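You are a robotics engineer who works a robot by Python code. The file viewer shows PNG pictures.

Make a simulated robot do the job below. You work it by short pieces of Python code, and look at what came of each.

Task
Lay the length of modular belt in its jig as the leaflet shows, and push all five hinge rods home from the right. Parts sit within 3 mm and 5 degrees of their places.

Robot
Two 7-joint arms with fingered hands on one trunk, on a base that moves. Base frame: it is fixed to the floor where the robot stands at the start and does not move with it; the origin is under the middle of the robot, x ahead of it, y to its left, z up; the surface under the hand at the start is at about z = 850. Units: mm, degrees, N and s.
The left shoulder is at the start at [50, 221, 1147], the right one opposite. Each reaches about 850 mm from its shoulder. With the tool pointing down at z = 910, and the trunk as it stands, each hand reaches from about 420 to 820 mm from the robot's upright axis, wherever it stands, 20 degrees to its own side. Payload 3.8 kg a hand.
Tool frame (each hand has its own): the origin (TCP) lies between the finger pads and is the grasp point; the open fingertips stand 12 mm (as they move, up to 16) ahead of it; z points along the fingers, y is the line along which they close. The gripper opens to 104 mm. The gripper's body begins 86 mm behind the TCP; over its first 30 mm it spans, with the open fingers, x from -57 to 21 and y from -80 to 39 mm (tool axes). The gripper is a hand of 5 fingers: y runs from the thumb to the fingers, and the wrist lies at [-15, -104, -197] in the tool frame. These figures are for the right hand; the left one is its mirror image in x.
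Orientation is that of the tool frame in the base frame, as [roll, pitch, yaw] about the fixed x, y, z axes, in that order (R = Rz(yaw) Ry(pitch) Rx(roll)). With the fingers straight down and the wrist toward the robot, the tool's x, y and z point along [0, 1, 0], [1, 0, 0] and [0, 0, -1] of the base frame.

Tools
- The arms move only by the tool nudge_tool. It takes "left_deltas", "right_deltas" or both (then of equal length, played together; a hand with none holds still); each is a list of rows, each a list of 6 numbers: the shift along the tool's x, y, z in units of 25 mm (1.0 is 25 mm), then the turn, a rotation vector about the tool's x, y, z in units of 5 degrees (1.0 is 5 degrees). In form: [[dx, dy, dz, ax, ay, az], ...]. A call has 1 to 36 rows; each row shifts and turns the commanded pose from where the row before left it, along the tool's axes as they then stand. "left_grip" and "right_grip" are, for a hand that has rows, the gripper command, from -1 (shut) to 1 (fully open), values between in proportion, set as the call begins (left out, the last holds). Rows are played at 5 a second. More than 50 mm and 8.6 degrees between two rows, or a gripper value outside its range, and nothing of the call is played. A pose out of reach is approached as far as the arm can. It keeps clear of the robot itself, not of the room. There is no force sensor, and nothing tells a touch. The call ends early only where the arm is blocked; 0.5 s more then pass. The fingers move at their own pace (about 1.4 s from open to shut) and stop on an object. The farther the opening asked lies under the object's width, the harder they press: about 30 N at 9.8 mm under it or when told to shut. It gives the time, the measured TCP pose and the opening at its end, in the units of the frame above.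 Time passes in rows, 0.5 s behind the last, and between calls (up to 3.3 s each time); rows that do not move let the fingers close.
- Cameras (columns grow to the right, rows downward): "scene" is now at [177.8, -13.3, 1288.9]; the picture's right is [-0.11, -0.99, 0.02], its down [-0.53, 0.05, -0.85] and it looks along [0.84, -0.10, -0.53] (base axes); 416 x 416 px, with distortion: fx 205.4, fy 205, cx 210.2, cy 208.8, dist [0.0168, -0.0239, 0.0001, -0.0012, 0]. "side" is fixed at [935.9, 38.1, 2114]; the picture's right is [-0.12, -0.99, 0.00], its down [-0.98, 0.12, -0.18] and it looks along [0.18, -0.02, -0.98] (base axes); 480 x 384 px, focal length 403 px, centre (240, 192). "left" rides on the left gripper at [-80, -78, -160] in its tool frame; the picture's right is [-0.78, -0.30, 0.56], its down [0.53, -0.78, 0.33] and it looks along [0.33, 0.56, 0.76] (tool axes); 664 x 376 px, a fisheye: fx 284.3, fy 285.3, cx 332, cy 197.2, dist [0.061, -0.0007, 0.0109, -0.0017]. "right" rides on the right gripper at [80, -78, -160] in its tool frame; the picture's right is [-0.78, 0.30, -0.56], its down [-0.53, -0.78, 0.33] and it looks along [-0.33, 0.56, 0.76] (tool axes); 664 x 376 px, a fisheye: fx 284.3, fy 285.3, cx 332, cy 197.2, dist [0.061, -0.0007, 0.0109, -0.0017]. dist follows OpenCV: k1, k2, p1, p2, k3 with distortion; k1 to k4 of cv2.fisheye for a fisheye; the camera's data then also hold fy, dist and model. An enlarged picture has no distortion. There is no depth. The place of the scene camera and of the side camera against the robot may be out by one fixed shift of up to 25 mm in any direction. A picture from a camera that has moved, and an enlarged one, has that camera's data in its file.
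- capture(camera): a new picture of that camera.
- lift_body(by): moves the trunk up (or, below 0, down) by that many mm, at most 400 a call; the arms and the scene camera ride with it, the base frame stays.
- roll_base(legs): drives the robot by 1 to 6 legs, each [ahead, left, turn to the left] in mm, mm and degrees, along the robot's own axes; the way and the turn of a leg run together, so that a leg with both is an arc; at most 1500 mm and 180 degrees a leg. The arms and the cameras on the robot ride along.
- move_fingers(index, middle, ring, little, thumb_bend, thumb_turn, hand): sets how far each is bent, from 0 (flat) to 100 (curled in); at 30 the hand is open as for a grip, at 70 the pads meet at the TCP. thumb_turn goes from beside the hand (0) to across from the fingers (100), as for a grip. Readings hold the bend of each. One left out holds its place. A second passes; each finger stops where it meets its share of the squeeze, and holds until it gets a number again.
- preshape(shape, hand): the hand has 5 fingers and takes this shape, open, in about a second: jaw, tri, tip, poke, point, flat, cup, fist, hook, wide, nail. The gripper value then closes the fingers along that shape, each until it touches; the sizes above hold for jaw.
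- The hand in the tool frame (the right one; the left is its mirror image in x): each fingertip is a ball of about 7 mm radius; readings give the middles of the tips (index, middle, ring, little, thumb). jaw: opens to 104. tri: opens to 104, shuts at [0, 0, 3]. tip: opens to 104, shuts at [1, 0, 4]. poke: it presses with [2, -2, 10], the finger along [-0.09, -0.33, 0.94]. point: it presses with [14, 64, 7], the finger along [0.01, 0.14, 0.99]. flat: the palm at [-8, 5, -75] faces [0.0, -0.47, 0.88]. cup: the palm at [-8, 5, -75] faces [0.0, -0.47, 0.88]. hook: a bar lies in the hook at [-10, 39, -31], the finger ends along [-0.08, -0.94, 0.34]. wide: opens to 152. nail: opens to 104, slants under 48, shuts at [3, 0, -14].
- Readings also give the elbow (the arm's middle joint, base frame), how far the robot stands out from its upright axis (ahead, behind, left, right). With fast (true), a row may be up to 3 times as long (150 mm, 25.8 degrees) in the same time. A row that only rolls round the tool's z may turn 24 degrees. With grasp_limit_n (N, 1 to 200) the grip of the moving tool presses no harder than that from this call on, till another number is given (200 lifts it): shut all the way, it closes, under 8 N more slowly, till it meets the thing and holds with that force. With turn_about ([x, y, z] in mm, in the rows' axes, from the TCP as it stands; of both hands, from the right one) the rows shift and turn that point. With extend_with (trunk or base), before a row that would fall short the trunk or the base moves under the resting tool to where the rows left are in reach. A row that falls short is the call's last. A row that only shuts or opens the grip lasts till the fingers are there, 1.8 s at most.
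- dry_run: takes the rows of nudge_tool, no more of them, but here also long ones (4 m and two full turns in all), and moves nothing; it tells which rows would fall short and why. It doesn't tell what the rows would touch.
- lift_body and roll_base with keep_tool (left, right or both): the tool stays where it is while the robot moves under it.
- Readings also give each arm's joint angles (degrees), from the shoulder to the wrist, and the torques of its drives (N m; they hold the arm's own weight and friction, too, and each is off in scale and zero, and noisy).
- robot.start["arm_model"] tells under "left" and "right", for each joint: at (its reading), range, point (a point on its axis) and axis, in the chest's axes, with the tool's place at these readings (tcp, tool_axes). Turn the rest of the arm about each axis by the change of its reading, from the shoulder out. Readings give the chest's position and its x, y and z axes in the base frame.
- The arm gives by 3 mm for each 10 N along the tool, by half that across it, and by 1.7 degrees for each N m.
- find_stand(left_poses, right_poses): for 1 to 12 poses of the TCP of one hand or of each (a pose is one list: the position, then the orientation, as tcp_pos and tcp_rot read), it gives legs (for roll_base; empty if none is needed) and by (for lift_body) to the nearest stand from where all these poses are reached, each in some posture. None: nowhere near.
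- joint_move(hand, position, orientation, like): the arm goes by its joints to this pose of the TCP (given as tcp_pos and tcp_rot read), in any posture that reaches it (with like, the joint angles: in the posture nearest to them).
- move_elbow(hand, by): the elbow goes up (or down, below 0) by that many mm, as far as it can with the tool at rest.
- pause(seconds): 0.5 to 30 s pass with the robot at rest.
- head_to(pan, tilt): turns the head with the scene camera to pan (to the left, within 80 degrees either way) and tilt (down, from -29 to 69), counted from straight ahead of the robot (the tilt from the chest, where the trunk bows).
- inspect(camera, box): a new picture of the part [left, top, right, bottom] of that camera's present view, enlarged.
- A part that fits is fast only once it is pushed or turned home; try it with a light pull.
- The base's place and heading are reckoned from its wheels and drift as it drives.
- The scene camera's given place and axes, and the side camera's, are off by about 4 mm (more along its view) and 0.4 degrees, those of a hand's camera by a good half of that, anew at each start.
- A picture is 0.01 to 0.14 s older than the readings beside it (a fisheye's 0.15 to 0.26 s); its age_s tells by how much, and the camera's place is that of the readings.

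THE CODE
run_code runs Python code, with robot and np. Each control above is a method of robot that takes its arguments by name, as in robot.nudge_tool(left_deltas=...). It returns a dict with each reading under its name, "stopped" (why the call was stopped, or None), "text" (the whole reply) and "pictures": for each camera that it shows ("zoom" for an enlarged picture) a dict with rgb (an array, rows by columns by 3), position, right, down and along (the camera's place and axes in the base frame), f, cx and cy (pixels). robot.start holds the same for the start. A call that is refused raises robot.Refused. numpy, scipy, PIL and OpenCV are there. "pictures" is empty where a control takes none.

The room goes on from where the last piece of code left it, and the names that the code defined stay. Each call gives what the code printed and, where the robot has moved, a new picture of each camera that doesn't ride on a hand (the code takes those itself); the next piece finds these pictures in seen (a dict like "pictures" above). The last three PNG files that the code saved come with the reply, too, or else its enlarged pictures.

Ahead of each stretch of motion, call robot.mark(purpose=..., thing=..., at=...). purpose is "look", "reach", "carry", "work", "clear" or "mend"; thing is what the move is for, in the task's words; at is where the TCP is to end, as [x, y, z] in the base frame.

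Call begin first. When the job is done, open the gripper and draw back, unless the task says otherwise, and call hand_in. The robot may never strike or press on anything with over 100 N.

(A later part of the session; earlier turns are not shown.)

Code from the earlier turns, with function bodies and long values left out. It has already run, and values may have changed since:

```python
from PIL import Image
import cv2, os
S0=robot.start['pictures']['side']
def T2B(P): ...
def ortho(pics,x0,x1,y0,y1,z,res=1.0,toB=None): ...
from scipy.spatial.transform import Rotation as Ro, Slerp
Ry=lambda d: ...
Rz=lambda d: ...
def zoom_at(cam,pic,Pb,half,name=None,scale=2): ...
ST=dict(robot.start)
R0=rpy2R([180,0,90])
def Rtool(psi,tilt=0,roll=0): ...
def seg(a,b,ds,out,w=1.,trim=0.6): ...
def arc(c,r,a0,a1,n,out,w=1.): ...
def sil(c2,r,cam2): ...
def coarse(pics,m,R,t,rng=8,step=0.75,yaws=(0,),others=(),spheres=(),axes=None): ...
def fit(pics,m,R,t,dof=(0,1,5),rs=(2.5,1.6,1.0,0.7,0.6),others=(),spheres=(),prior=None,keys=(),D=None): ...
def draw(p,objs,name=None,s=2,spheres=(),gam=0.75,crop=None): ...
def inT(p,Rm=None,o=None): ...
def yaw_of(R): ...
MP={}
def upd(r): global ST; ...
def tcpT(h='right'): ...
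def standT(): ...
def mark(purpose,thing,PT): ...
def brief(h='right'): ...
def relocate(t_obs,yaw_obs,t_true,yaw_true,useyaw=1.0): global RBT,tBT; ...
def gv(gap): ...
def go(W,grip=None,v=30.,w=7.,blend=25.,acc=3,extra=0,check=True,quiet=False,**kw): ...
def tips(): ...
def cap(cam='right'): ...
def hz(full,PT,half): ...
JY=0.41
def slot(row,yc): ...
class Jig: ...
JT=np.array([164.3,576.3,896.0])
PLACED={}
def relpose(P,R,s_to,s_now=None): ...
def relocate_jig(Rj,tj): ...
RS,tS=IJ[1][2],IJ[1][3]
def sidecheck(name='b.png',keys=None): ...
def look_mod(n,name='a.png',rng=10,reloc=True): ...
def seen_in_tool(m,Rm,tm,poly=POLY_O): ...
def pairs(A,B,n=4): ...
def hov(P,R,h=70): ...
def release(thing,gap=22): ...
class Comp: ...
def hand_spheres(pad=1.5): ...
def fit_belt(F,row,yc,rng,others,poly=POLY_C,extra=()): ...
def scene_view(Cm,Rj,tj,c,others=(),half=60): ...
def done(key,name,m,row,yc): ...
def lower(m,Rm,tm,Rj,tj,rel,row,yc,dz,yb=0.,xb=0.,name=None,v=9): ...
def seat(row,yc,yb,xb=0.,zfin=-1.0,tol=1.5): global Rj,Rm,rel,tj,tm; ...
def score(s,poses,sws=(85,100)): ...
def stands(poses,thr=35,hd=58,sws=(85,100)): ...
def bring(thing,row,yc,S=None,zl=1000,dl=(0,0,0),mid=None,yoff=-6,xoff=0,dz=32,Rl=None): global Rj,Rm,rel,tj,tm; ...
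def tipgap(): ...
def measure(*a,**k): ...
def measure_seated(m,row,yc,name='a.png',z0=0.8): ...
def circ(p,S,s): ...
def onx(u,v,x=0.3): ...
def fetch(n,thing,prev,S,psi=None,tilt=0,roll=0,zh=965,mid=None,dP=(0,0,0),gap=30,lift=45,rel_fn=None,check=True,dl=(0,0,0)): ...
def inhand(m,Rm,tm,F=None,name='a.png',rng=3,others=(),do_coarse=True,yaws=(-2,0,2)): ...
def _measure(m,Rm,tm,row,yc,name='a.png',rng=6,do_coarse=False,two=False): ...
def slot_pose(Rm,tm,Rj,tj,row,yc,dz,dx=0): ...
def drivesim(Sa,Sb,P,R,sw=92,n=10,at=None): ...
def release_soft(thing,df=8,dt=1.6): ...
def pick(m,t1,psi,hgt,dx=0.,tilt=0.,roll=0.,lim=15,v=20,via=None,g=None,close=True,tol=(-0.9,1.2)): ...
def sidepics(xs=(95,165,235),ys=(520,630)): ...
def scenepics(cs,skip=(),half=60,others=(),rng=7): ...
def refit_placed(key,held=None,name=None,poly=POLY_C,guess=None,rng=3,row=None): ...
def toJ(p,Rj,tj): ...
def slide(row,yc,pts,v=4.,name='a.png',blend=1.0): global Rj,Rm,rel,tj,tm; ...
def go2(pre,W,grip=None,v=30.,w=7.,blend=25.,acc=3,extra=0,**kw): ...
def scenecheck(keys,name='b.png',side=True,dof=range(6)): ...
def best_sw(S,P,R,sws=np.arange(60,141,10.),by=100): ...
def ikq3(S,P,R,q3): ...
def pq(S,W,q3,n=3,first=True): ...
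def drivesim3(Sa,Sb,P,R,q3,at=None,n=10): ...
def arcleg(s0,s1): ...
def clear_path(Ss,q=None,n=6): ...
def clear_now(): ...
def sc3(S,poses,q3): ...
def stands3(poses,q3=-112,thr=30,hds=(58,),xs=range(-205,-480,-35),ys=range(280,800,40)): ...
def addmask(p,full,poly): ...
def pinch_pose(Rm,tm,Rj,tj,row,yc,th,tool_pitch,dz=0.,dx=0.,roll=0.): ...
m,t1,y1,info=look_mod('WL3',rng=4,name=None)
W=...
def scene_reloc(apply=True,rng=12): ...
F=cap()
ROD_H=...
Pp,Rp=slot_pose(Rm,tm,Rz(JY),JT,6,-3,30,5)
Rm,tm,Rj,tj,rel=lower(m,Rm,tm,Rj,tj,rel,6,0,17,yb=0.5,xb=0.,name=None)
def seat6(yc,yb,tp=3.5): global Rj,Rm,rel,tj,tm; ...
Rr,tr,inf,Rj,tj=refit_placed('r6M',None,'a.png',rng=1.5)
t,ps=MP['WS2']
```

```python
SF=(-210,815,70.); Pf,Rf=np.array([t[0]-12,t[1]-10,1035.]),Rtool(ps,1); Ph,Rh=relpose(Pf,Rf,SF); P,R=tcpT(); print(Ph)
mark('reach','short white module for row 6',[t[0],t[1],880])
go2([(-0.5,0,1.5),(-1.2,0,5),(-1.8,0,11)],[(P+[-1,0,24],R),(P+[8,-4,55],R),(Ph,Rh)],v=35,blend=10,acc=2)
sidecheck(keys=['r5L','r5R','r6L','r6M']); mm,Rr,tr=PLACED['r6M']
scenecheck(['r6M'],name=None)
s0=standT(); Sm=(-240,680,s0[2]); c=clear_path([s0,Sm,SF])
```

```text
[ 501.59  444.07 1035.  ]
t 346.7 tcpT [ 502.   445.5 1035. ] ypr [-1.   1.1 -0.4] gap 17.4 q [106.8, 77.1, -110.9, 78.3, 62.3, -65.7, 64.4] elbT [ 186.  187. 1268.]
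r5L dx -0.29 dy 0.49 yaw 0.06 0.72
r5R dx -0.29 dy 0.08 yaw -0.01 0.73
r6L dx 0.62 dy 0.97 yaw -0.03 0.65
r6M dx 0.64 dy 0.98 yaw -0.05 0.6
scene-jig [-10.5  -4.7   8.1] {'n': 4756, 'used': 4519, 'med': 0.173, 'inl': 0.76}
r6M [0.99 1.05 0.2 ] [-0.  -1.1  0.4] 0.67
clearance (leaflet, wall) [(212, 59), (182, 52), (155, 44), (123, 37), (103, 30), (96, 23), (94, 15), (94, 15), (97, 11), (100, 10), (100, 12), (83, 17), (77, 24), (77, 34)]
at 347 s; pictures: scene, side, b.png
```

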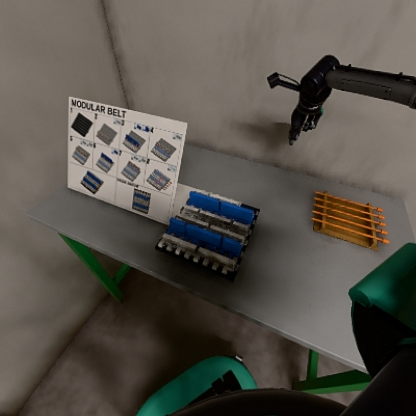

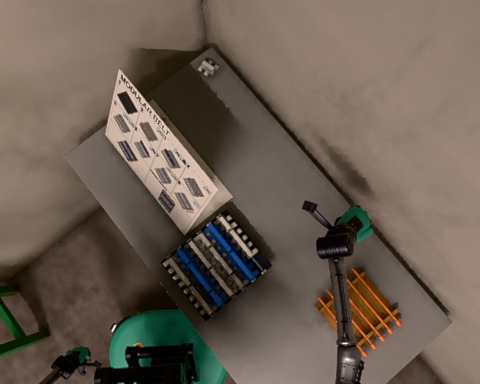

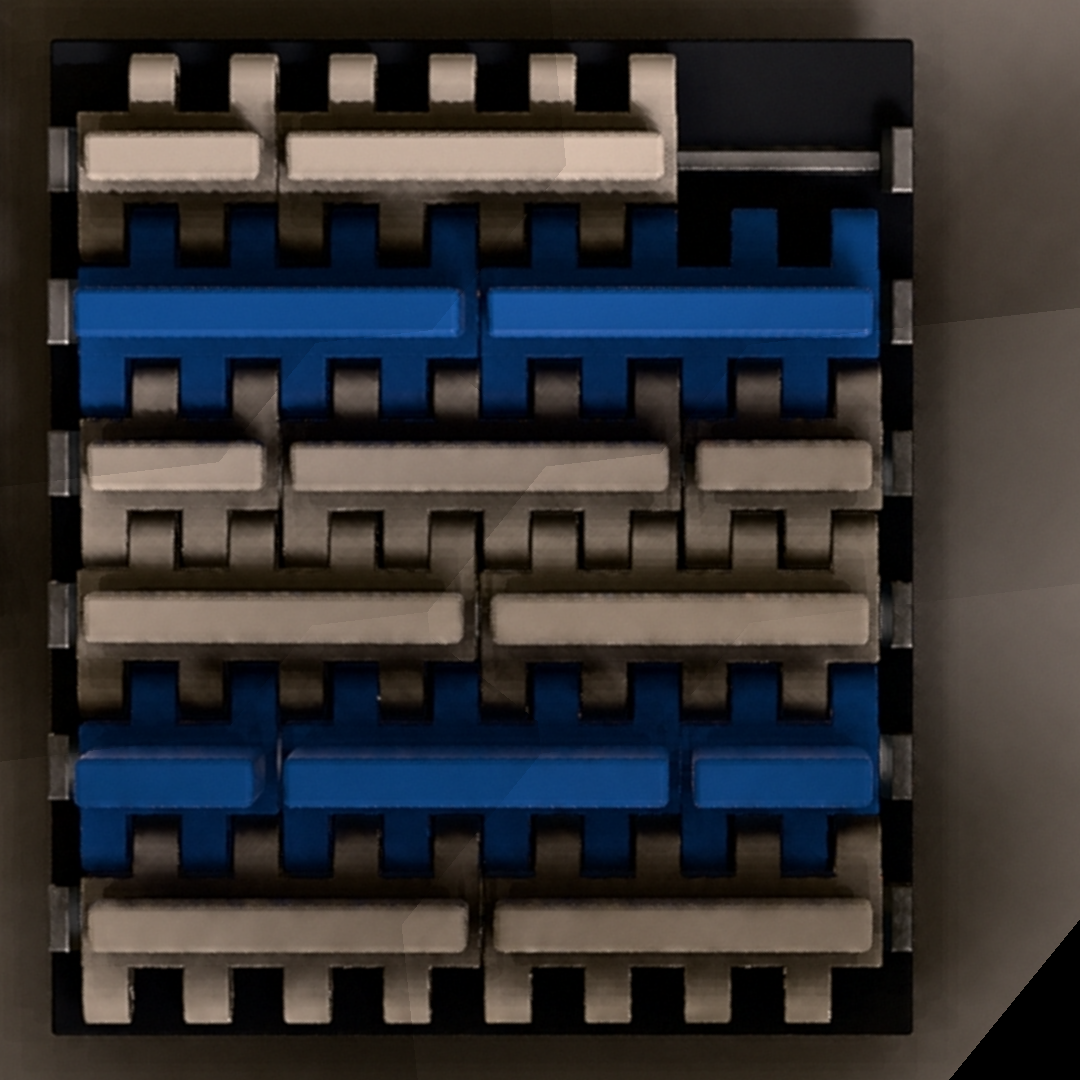

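```python
Sm=(-275,690,s0[2]); SF=(-215,815,70.); c=clear_path([s0,Sm,SF]); assert c>30
r=upd(robot.roll_base(legs=[arcleg(s0,Sm),arcleg(Sm,SF)])); print(np.round(standT(),1)); upd(robot.pause(seconds=0.5)); brief(); clear_now()
m,t1,y1,info=look_mod('WS2',rng=14)
Rg=Rtool(y1,1)
for q3_ in (-105,-120): pq(standT(),[([t1[0],t1[1],1000],Rg),([t1[0],t1[1],879],Rg)],q3_,n=2)
```

```text
clearance (leaflet, wall) [(212, 59), (177, 58), (148, 56), (111, 55), (85, 53), (76, 52), (74, 50), (74, 50), (79, 42), (84, 36), (87, 32), (84, 32), (77, 34), (77, 39)]
[-215.6  817.    70.8]
t 351.3 tcpT [ 521.4 1098.6 1034.8] ypr [15.3  1.1 -0.1] gap 17.4 q [106.8, 77.3, -110.8, 78.5, 62.2, -65.5, 64.6] elbT [ 294.  762. 1266.]
now: leaflet 77 (pt 4) wall 56 swivel 96
WS2 offset [ 0.66  5.72 -1.81] yaw 0.0 {'n': 235, 'used': 233, 'med': 0.111, 'inl': 0.95}
   [ 540. 1100. 1000.]   14 [  98.   74. -106.   71.   62.  -61.   64.] sw 98 jm 41 leaf 63 wall 39 E [ 294.  773. 1254.]
   [ 540. 1100.  940.]   14 [  88.   72. -105.   68.   61.  -53.   68.] sw 103 jm 42 leaf 46 wall 39 E [ 293.  785. 1236.]
   [ 540. 1100.  879.]   14 [  81.   67. -106.   62.   61.  -46.   72.] sw 109 jm 41 leaf 25 wall 39 E [ 289.  806. 1216.]
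   [ 540. 1100. 1000.]   14 [ 108.   73. -120.   71.   66.  -58.   66.] sw 103 jm 27 leaf 76 wall 39 E [ 294.  776. 1267.]
   [ 540. 1100.  940.]   14 [  99.   70. -119.   68.   65.  -51.   70.] sw 109 jm 28 leaf 55 wall 39 E [ 293.  791. 1251.]
   [ 540. 1100.  879.]   14 [  89.   65. -120.   62.   65.  -43.   74.] sw 116 jm 27 leaf 39 wall 39 E [ 289.  814. 1230.]
at 351 s; pictures: scene, side, a.png
```

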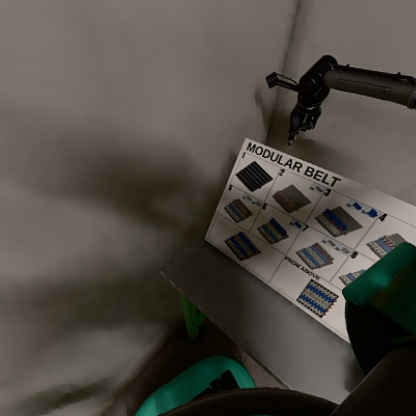

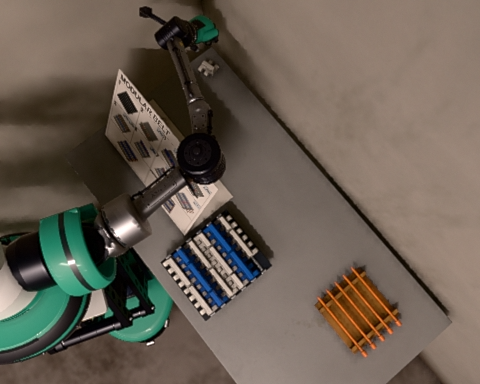

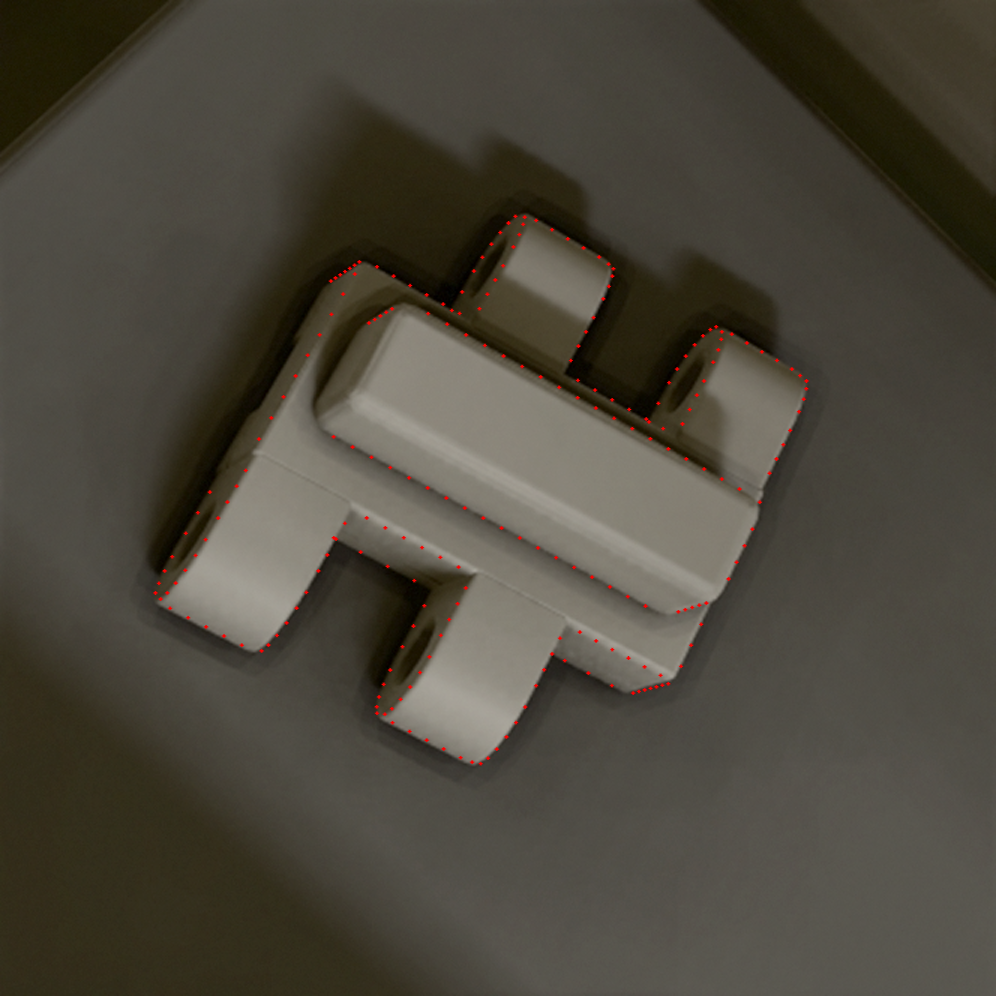

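```python
go([(np.array([t1[0]-3,t1[1],990.]),Rg),(np.array([t1[0],t1[1],940.]),Rg)],grip=gv(28),v=28,extra=1); clear_now()
q3=ST['right_joint angles'][2]; e=ikq3(standT(),[t1[0],t1[1],879],Rg,q3); print(e['dl'])
if e['dl']<29: r=upd(robot.move_elbow(hand='right',by=14)); brief()
m,t1,y1,info=look_mod('WS2',rng=4,name=None)
Rm,tm=pick(m,t1,y1,26.7,tilt=1,v=18,tol=(-0.8,1.0)); clear_now()
Rm,tm,p=inhand(m,Rm,tm)
```

```text
t 353.6 tcpT [ 540.7 1101.4  940.8] ypr [14.3  0.8  0. ] gap 26.5 q [93.5, 70.2, -112.5, 67.0, 63.1, -51.8, 69.7] elbT [ 293.  789. 1245.]
now: leaflet 54 (pt 11) wall 40 swivel 106
31.162851717129328
WS2 offset [-0.56  1.32 -0.88] yaw -0.06 {'n': 226, 'used': 223, 'med': 0.125, 'inl': 0.93}
t 355.4 tcpT [ 540.7 1097.3  878.9] ypr [14.4  1.4 -0.2] gap 26.5 q [86.9, 65.0, -116.1, 60.3, 65.2, -43.8, 73.1] elbT [ 289.  812. 1225.]
grasp error (across, along, up) [-0.8  0.2  1.4] kinematic -0.5 yaw -0.1 {'n': 158, 'used': 153, 'med': 0.103, 'inl': 0.91}
gap 6.6 [[8.2, 10.4, 3.9], [-9.2, 11.8, 4.3]] [0.1, -10.9, 3.5] [67.0, 67.0, 99.0, 100.0, 68.0, 100.0] t 357.1
now: leaflet 37 (pt 4) wall 40 swivel 114
in hand: t [-0.73  0.37 27.36] rot(world-ish ypr) [-0.79  0.54  0.44] {'n': 130, 'used': 123, 'med': 0.125, 'inl': 0.91}
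at 357 s; pictures: scene, side, a.png
```

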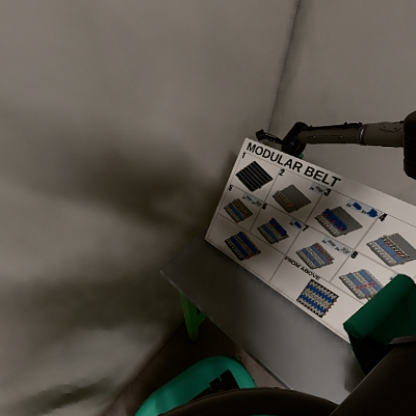

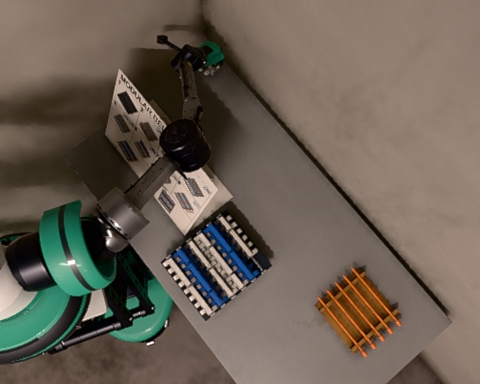

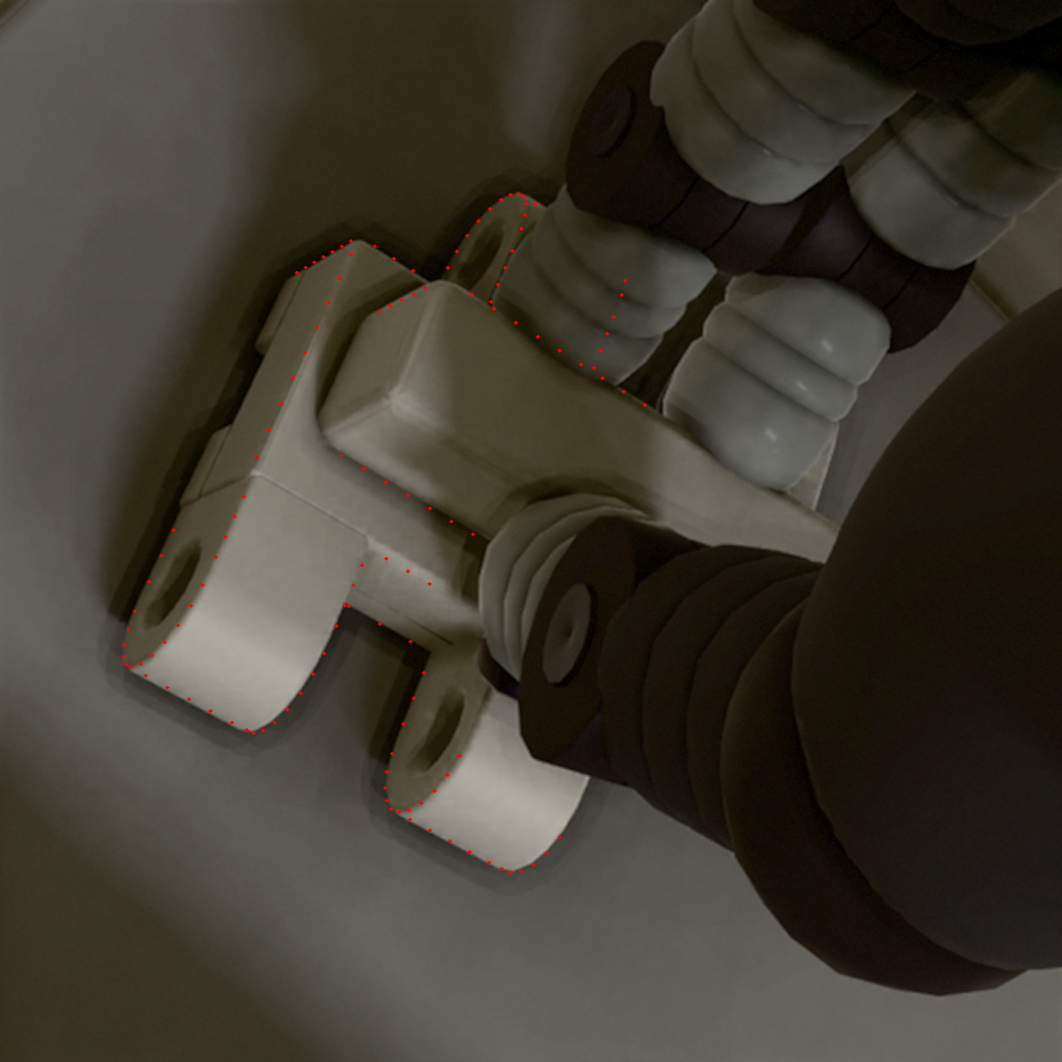

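```python
ims=[cv2.resize((255*(p['rgb']/255.)**.7).astype(np.uint8),(640,640),interpolation=cv2.INTER_CUBIC) for p in ROD_H[1:]]
Image.fromarray(np.concatenate([np.concatenate(ims[0::2],1),np.concatenate(ims[1::2],1)],0)).save('a.png')
RP=[inT(zoom_at('side',S0,T2B([x,y,880]),32)) for x in (375,445) for y in (130,210,290)]
Image.fromarray(ortho(RP,300,520,80,340,880,0.2,lambda P:P)).save('b.png')
```

```text
at 357 s; pictures: a.png, b.png
```

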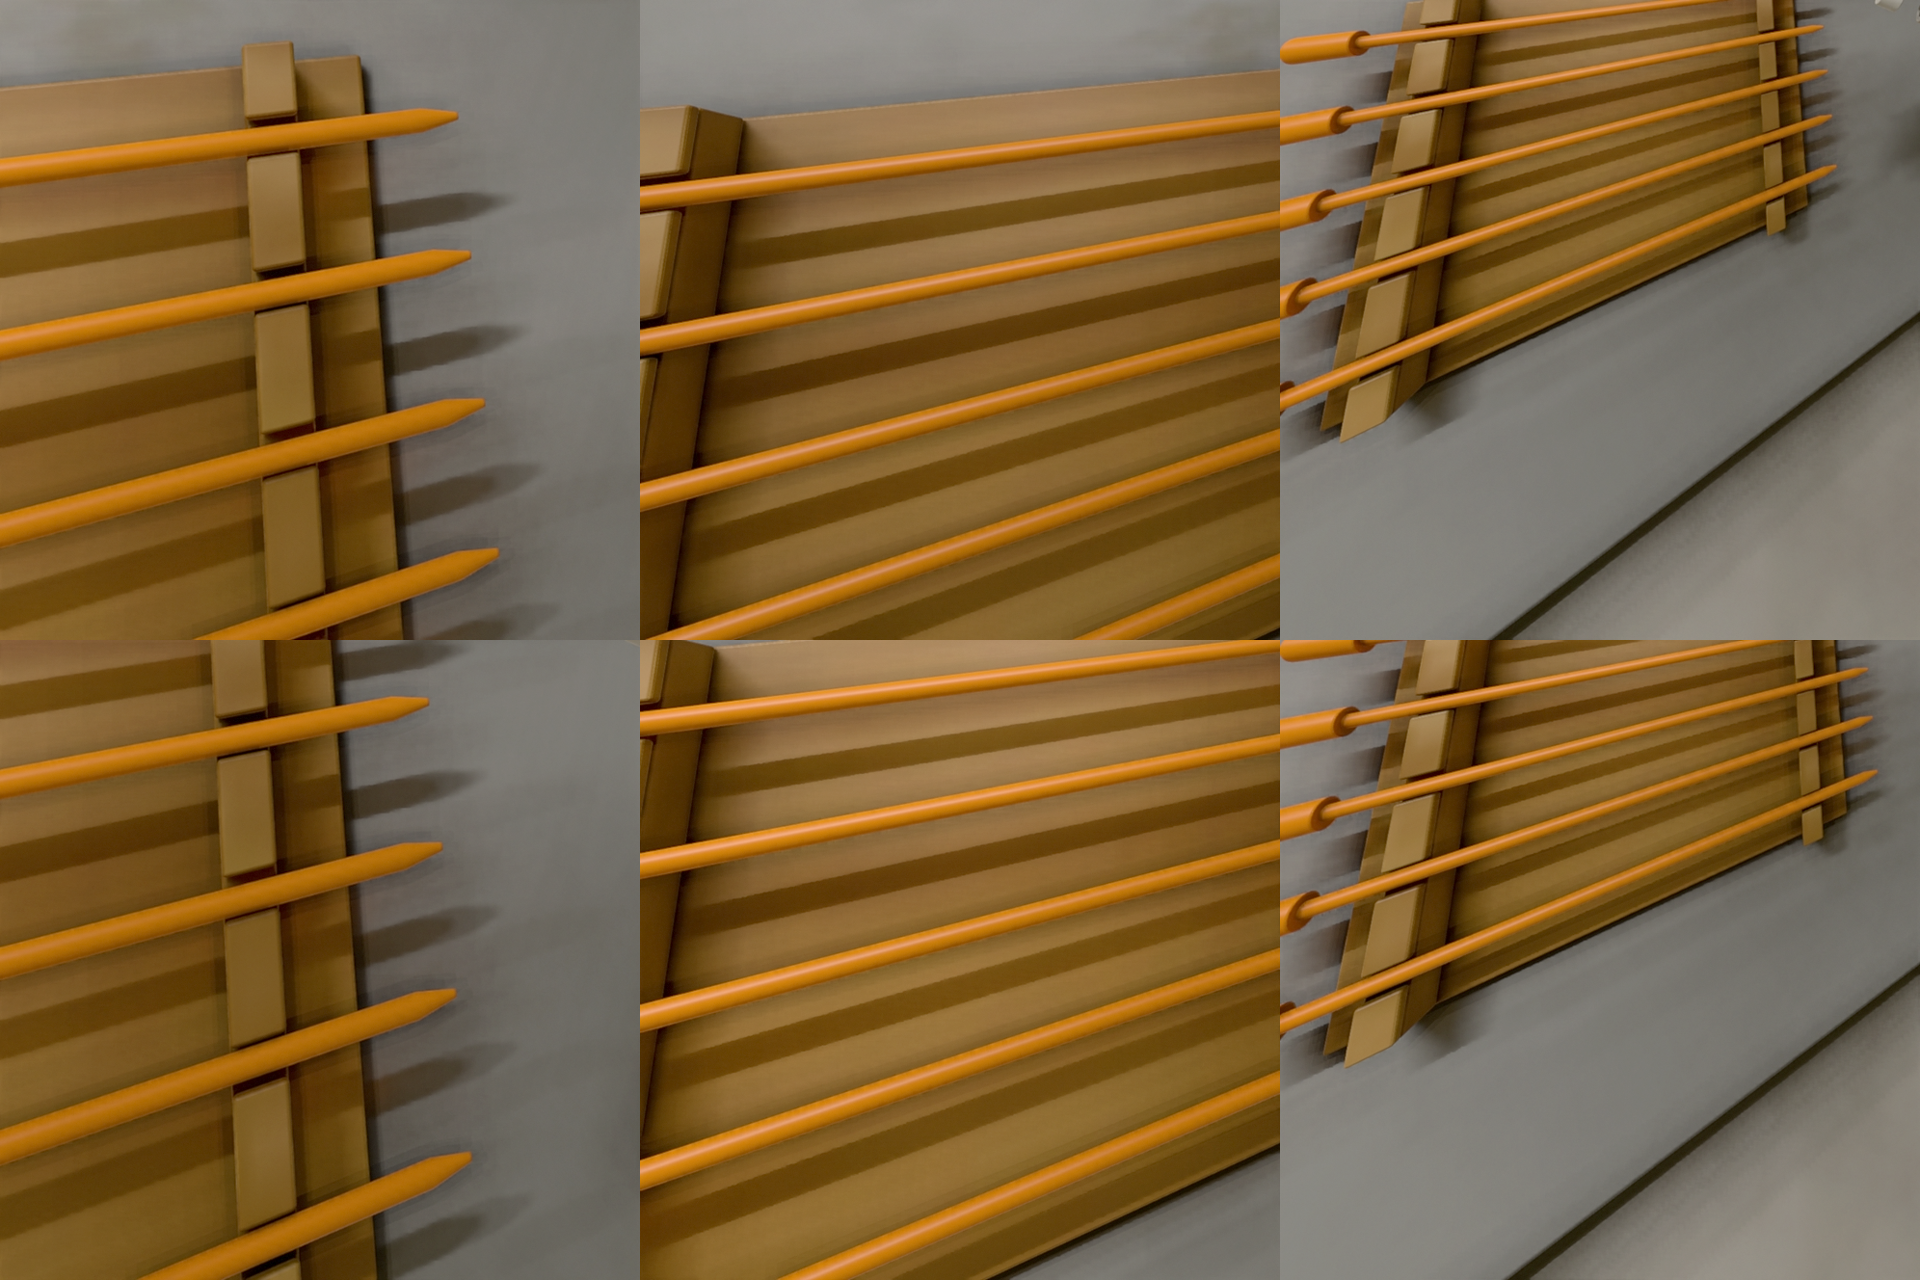

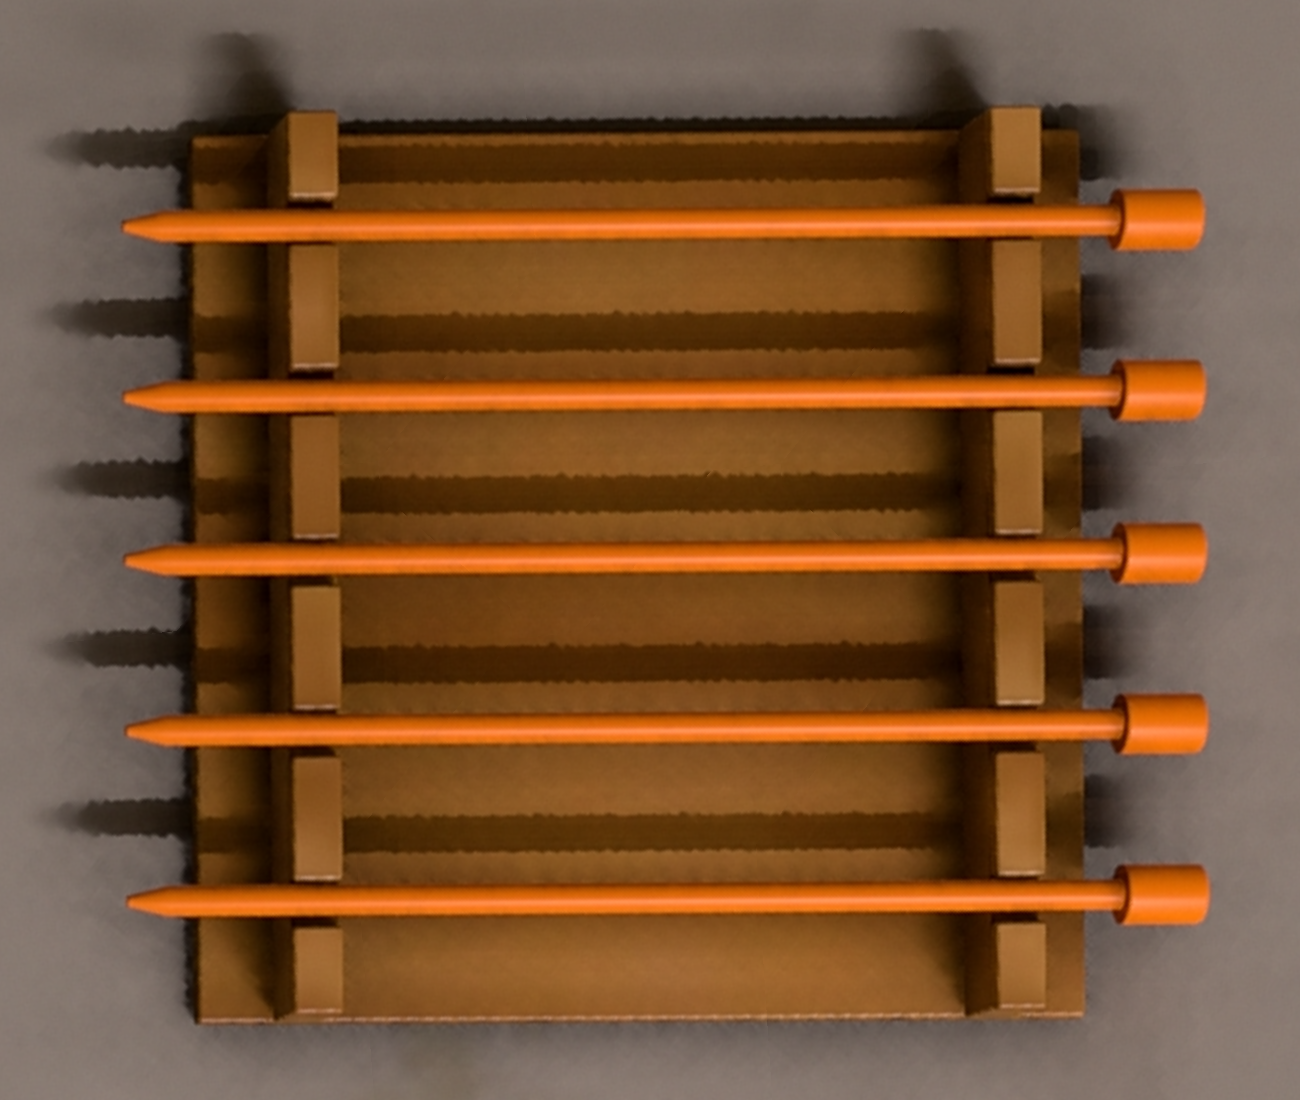

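```python
RD=dict(r=3.,L=200.,cone=8.5,rt=1.0,rh=6.,lh=16.)
class Rod:
    kind='R'; n=1
    def prims(s): return [],[(0,0,0,RD['L']-RD['cone'],RD['r']),(0,0,-RD['lh'],0,RD['rh'])]
    def edges(s,cam):
        o=[]; r,L,c,rt,rh,lh=[RD[k] for k in ('r','L','cone','rt','rh','lh')]; z2=np.zeros(2)
        for a in sil(z2,r,cam[[0,2]]):
            u=np.array([np.cos(a),0,np.sin(a)]); seg(u*r+[0,1,0],u*r+[0,L-c,0],90,o); seg(u*r+[0,L-c,0],u*rt+[0,L,0],14,o,1.,0.4)
        for a in sil(z2,rh,cam[[0,2]]):
            u=np.array([np.cos(a),0,np.sin(a)]); seg(u*rh+[0,-lh+1,0],u*rh+[0,-1,0],14,o)
        a0=np.degrees(np.arctan2(cam[2],cam[0])); far=-1 if cam[1]>0 else 1
        arc((0,0,0),rh-.1,a0-70+(180 if cam[1]>0 else 0),a0+70+(180 if cam[1]>0 else 0),14,o)
        arc((0,-lh,0),rh-.4,a0-70+(180 if cam[1]<-lh else 0),a0+70+(180 if cam[1]<-lh else 0),14,o)
        arc((0,L,0),rt,a0-60+(180 if cam[1]>L else 0),a0+60+(180 if cam[1]>L else 0),10,o)
        return np.concatenate(o)
rod=Rod()
def sideT(p):
    q=dict(p); A=Rz(JY)@RS.T; q['position']=JT+A@(p['position']-tS)
    for k in ('right','down','along'): q[k]=A@p[k]
    return q
RPT=[sideT(p) for p in RP]; RODS={}
for i,x in enumerate((341,374,408,442,476)):
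    R1,t1=coarse(RPT,rod,Rz(0.4),np.array([x,116,880.]),rng=3,step=.5)
    R1,t1,inf=fit(RPT,rod,R1,t1,dof=(0,1,5),rs=(2,1.2,.8,.5)); 
    R2,t2=coarse(ROD_H[1:5],rod,R1,t1,rng=4,step=.6,axes=np.array([[1.,0,0],[0,0,1.]]))
    R2,t2,inf2=fit(ROD_H[1:5]+RPT,rod,R2,t2,dof=(0,1,2,3,5),rs=(3,2,1.2,.8,.5)); RODS[i]=(R2,t2)
    print(i,t1.round(1),round(yaw_of(R1),2),inf['inl'],'|',t2.round(1),Ro.from_matrix(R2).as_euler('ZYX',degrees=True).round(2),inf2)
a=draw(ROD_H[1],[(rod,*RODS[i]) for i in range(5)],None,1.3); b=draw(RPT[0],[(rod,*RODS[i]) for i in range(5)],None,a.shape[0]/384)
Image.fromarray(np.concatenate([a[:860],b[:860]],1)).save('a.png')
```

```text
0 [341. 115. 880.] 0.39 0.82 | [338.5 112.8 875.7] [ 0.22  0.01 -1.59] {'n': 1117, 'used': 877, 'med': 0.055, 'inl': 0.66}
1 [375.1 116.9 880. ] 0.38 0.75 | [373.8 120.2 889.1] [ 0.1   0.01 -1.97] {'n': 1443, 'used': 1299, 'med': 0.122, 'inl': 0.66}
2 [409.2 117.1 880. ] 0.38 0.72 | [408.9 117.9 881.6] [ 1.   -0.04  3.76] {'n': 1522, 'used': 1377, 'med': 0.137, 'inl': 0.67}
3 [441.8 117.2 880. ] 0.36 0.62 | [439.4 122.  892.7] [ 1.53 -0.08  5.94] {'n': 1417, 'used': 1279, 'med': 0.196, 'inl': 0.55}
4 [475.9 117.6 880. ] 0.36 0.64 | [482.2 108.2 851.4] [-0.89 -0.03 -5.79] {'n': 1059, 'used': 1000, 'med': 0.141, 'inl': 0.69}
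at 357 s; pictures: a.png
```

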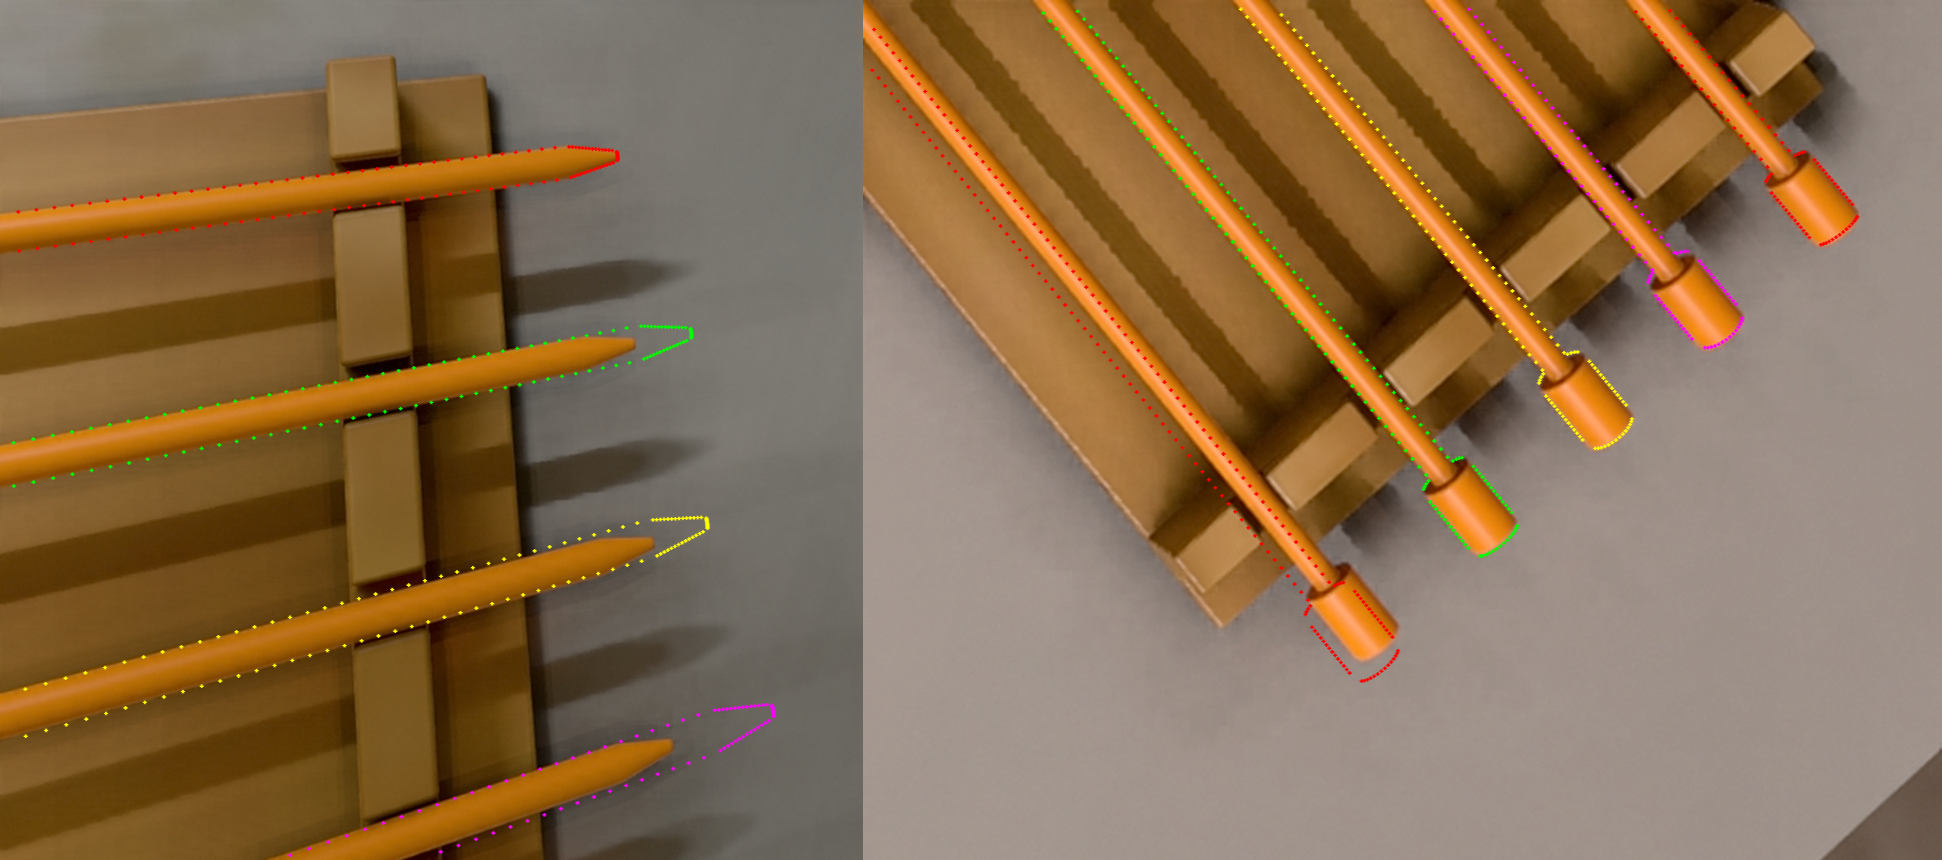

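```python
class RodSet:
    def __init__(s,parts): s.parts=parts
    def prims(s): return [],[]
    def edges(s,cam):
        o=[]
        for Rr,tr in s.parts:
            E=rod.edges(Rr.T@(cam-tr)); o.append(np.c_[E[:,:3]@Rr.T+tr,E[:,3:6]@Rr.T,E[:,6]])
        return np.concatenate(o)
def side_rods(z):
    out=[]
    for i,x in enumerate((341,375,409,442,476)):
        R1,t1,inf=fit(RPT,rod,Rz(0.38),np.array([x,116.6+0.25*i+(z-880)*0.33,z]),dof=(0,1,5),rs=(2,1.2,.8,.5)); out.append((R1,t1))
    return out
SR=side_rods(880.); c0=np.array([409,216,880.]); rs_=RodSet([(a,b-c0) for a,b in SR])
R1,t1=coarse(ROD_H[1:],rs_,np.eye(3),c0,rng=5,step=.6); R1,t1,inf=fit(ROD_H[1:],rs_,R1,t1,dof=(0,1,2,5),rs=(3,2,1.2,.8,.5)); print(t1-c0,yaw_of(R1),inf)
R1,t1,inf=fit(ROD_H[1:],rs_,R1,t1,dof=(0,1,2,5),rs=(1,.7,.5),keys=('r','cone','rt','rh'),D=RD); print(t1-c0,yaw_of(R1),inf,RD)
for i in range(5):
    Ra,ta,inf=fit(RPT,rod,*SR[i],dof=(0,1,5),rs=(.8,.5),keys=('L','lh'),D=RD); print(ta.round(1),round(yaw_of(Ra),2),inf['inl'],round(RD['L'],2),round(RD['lh'],2))
a=draw(ROD_H[1],[(rs_,R1,t1)],None,1.3); b=draw(ROD_H[5],[(rs_,R1,t1)],None,1.3)
Image.fromarray(np.concatenate([a[:860],b[:860]],1)).save('a.png')
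```

```text
[-1.39 -5.51 -2.62] -0.388483746904086 {'n': 3784, 'used': 3729, 'med': 0.154, 'inl': 0.78}
[-1.42 -5.51 -2.81] -0.3921166348190479 {'n': 3780, 'used': 3719, 'med': 0.13, 'inl': 0.81} {'r': np.float64(2.9176053531006576), 'L': 200.0, 'cone': np.float64(8.191596068080802), 'rt': np.float64(1.0308983470893014), 'rh': np.float64(5.710203268405575), 'lh': 16.0}
[341. 114. 880.] 0.39 0.83 201.06 16.0
[375.1 117.1 880. ] 0.38 0.89 197.91 15.66
[409.2 117.2 880. ] 0.4 0.87 197.86 15.61
[441.8 117.3 880. ] 0.38 0.77 197.96 15.62
[475.9 117.4 880. ] 0.39 0.78 197.88 15.54
at 357 s; pictures: a.png
```

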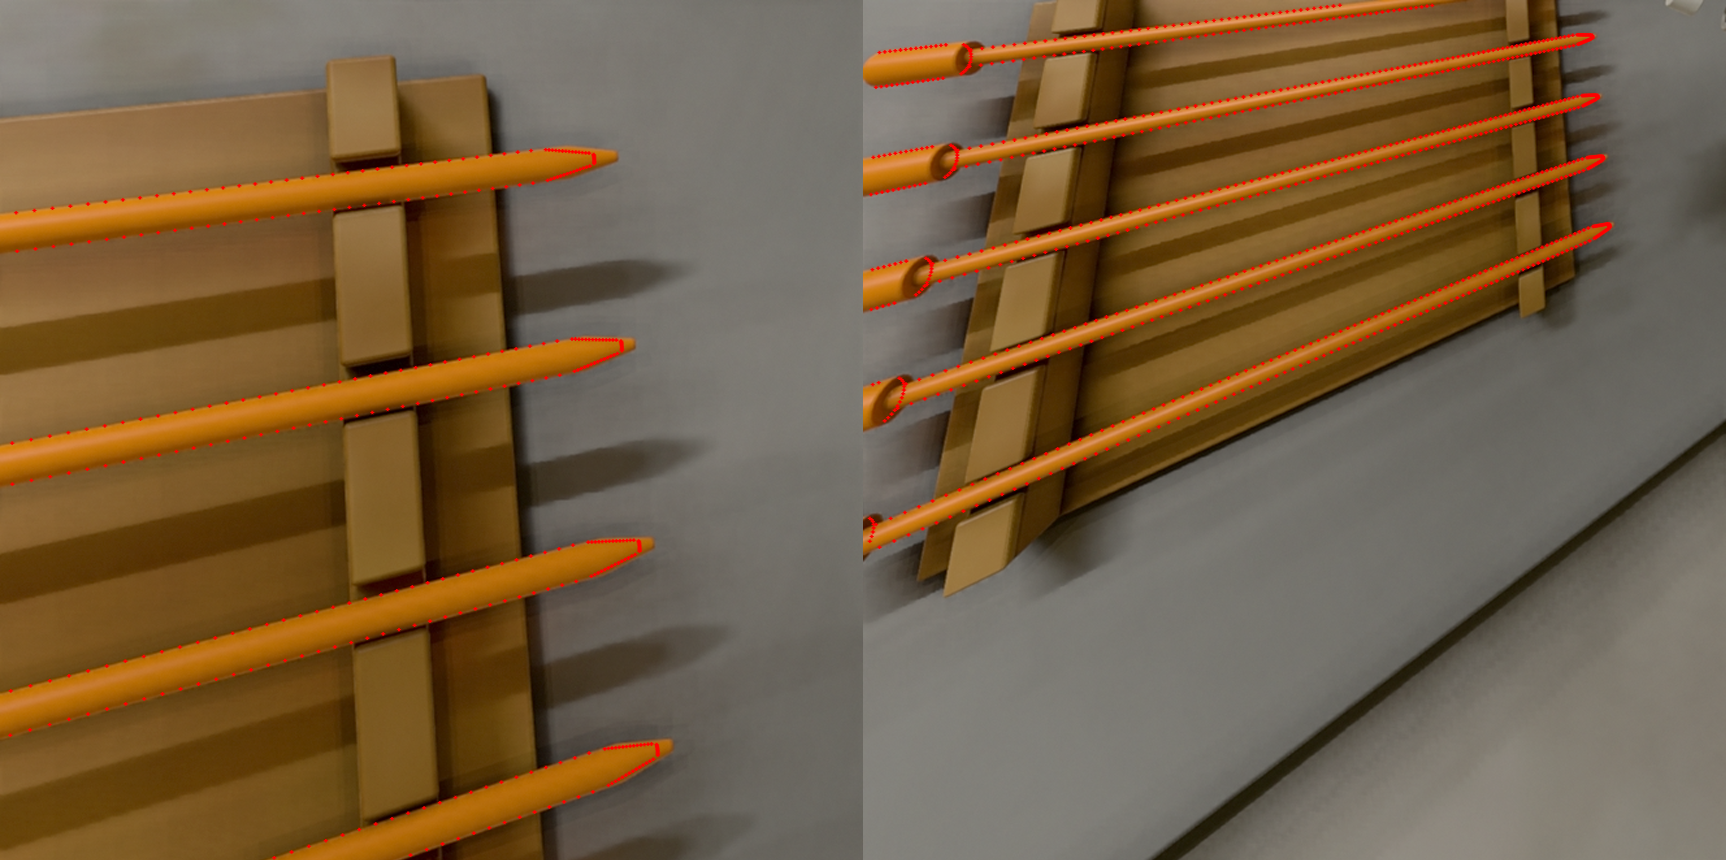

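```python
RD.update(L=198.3,r=2.95,cone=8.2,rt=1.03,rh=5.8,lh=15.7)
Rr0=Rtool(0.4)
rodposes=[(np.array(p,float),Rr0) for p in ((476,163,881),(341,163,881),(476,163,940),(88,312,906),(88,455,906),(240,312,906),(240,455,906))]
r6=hov(slot(6,-75)+[0,0,28],Rtool(0,4),40)
for q3 in (-105,-80):
  for hd in (55,40,25):
    out=[]
    for x in range(-240,-440,-40):
        for y in range(-60,380,40):
            a=sc3((x,y,hd),rodposes,q3)
            if a>25: out.append((x,y,round(a),round(sc3((x,y,hd),r6,q3))))
    print(q3,hd,out)
```

```text
-105 55 [(-240, 20, 31, -99), (-280, 20, 39, -99), (-280, 60, 35, 27), (-320, 20, 26, -99), (-320, 60, 45, -2), (-360, 60, 35, -99), (-360, 100, 30, 22)]
-105 40 [(-240, 60, 35, -99), (-240, 100, 29, 23), (-280, 100, 40, -99), (-280, 140, 36, 40), (-280, 180, 32, 64), (-320, 100, 38, -99), (-320, 140, 48, 18), (-320, 180, 47, 49), (-320, 220, 30, 70), (-360, 220, 29, 54), (-360, 260, 27, 72)]
-105 25 [(-240, 140, 35, -99), (-240, 180, 31, 40), (-240, 220, 28, 64), (-280, 140, 35, -99), (-280, 180, 44, 18), (-280, 220, 42, 49), (-280, 260, 30, 69), (-320, 300, 27, 71)]
-80 55 [(-360, 60, 34, -99), (-360, 100, 30, 22)]
-80 40 [(-320, 180, 27, 49), (-320, 220, 25, 70), (-360, 220, 29, 54), (-360, 260, 27, 72)]
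-80 25 [(-320, 300, 27, 71)]
at 357 s; pictures: none, as the robot has not moved
```

```python
S2=(-328,180,40.)
for P_,R_ in rodposes+r6:
    e=ikq3(S2,P_,R_,-105); print(P_.round(0),e['q'].round(0),e['sw'],round(e['jm']))
RH=[]; PB=4.; Rm=R0.T@Rz(0)@Ry(1.2); tm=np.array([-0.5,-0.3,27.6])
P,R=tcpT(); mark('carry','short white module for row 6',slot_pose(Rm,tm,Rz(JY),JT,6,-75,0,0)[0])
go([(P+[0,0,50],R),(np.array([522,1092,1035.]),R)],v=33)
clear_now(); s0=standT(); Sm=(-275,690,56.)
assert clear_path([s0,Sm,S2])>25
r=upd(robot.roll_base(legs=[arcleg(s0,Sm),arcleg(Sm,S2)])); print(np.round(standT(),1)); brief()
scene_reloc(rng=18)
```

```text
[476. 163. 881.] [  81.   55. -105.   55.   64.  -41.   61.] 107.0 42
[341. 163. 881.] [  81.   73. -105.   97.   41.  -56.   88.] 103.0 42
[476. 163. 940.] [  88.   59. -104.   62.   64.  -48.   58.] 103.0 43
[ 88. 312. 906.] [  80.   48. -105.  125.   37.  -95.  123.] 92.0 19
[ 88. 455. 906.] [  85.   21. -105.   95.   48.  -91.  121.] 97.0 24
[240. 312. 906.] [  84.   53. -104.  104.   41.  -76.  104.] 98.0 39
[240. 455. 906.] [  86.   25. -105.   74.   50.  -75.  102.] 101.0 40
[260. 502. 924.] [  87.   13. -105.   53.   61.  -70.   90.] 103.0 36
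[260. 502. 964.] [  91.   15. -105.   56.   63.  -74.   89.] 103.0 38
t 359.1 tcpT [ 519.2 1093.4 1035.8] ypr [14.3  1.2 -0.1] gap 5.9 q [104.4, 77.0, -108.1, 78.4, 61.6, -66.7, 65.5] elbT [ 293.  753. 1263.]
now: leaflet 75 (pt 4) wall 59 swivel 94
clearance (leaflet, wall) [(75, 43), (75, 39), (80, 37), (85, 38), (82, 40), (78, 46), (74, 53), (74, 53), (85, 49), (153, 50), (237, 57), (333, 70), (438, 89), (547, 113)]
[-347.3  174.8   39.1]
t 364.4 tcpT [ 428.    29.5 1033.9] ypr [-17.4   1.3  -0.2] gap 0.0 q [104.3, 76.9, -108.1, 78.2, 61.7, -66.5, 65.4] elbT [  59. -139. 1265.]
scene says jig off by [  2.6 -16.    0. ] yaw -0.52 {'n': 5160, 'used': 5071, 'med': 0.258, 'inl': 0.63}
at 364 s; pictures: scene, side, 2192_zoom.png, 2193_zoom.png, 2194_zoom.png
```

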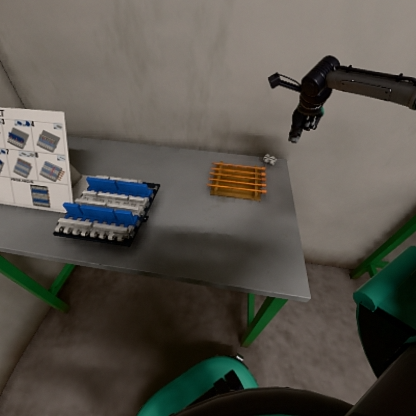

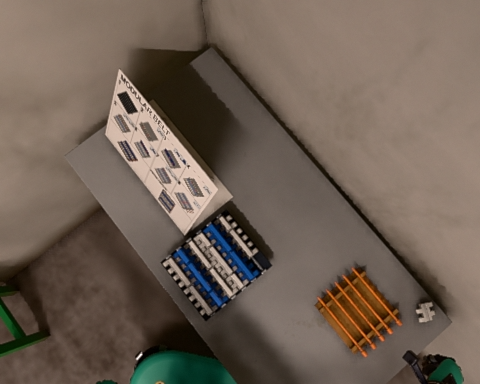

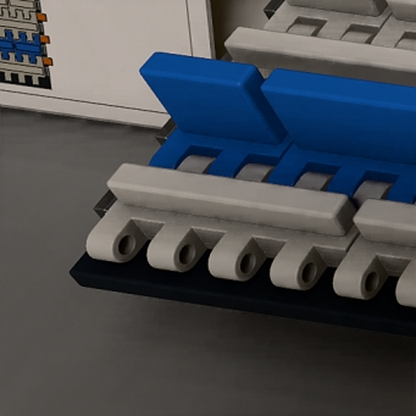

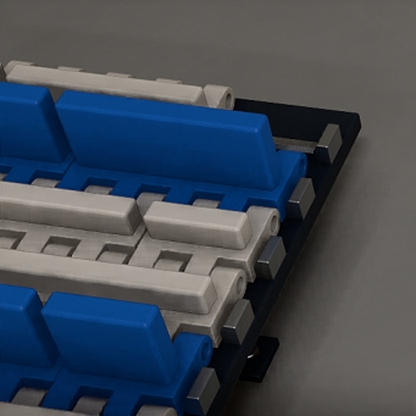

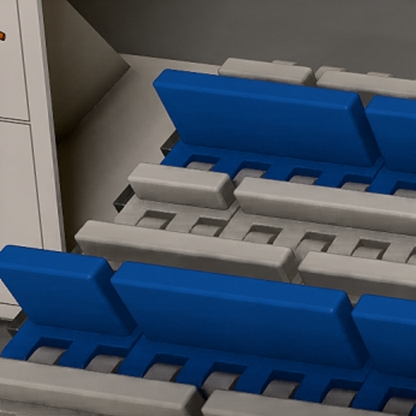

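```python
print(ST['right_fingertips'],ST['right_bend'],standT())
pp=[sideT(inT(zoom_at('side',S0,T2B([x,y,870]),32))) for x in (400,480,540) for y in (50,130,210,290)]
Image.fromarray(ortho(pp,300,620,0,340,875,0.3,lambda P:P)).save('a.png')
Fs=cap('scene'); p=hz(Fs,np.array([520,60,860.])+[-11.5,-4.8,8.3],60); Image.fromarray(cv2.resize((255*(p['rgb']/255.)**.7).astype(np.uint8),None,fx=2,fy=2,interpolation=cv2.INTER_CUBIC)).save('b.png')
F=cap(); Image.fromarray(cv2.resize((255*(F['rgb']/255.)**.6).astype(np.uint8),None,fx=2,fy=2,interpolation=cv2.INTER_CUBIC)).save('c.png')
```

```text
[[8.7, 3.9, 4.6], [-9.7, 2.0, 3.4], [-25.4, -5.7, -63.8], [-36.0, -6.1, -70.1], [0.1, -1.1, 2.0]] [70.0, 71.0, 100.0, 100.0, 70.0, 100.0] (np.float64(-349.86338227523106), np.float64(190.7846452312225), np.float64(39.107441129816095))
at 364 s; pictures: a.png, b.png, c.png
```

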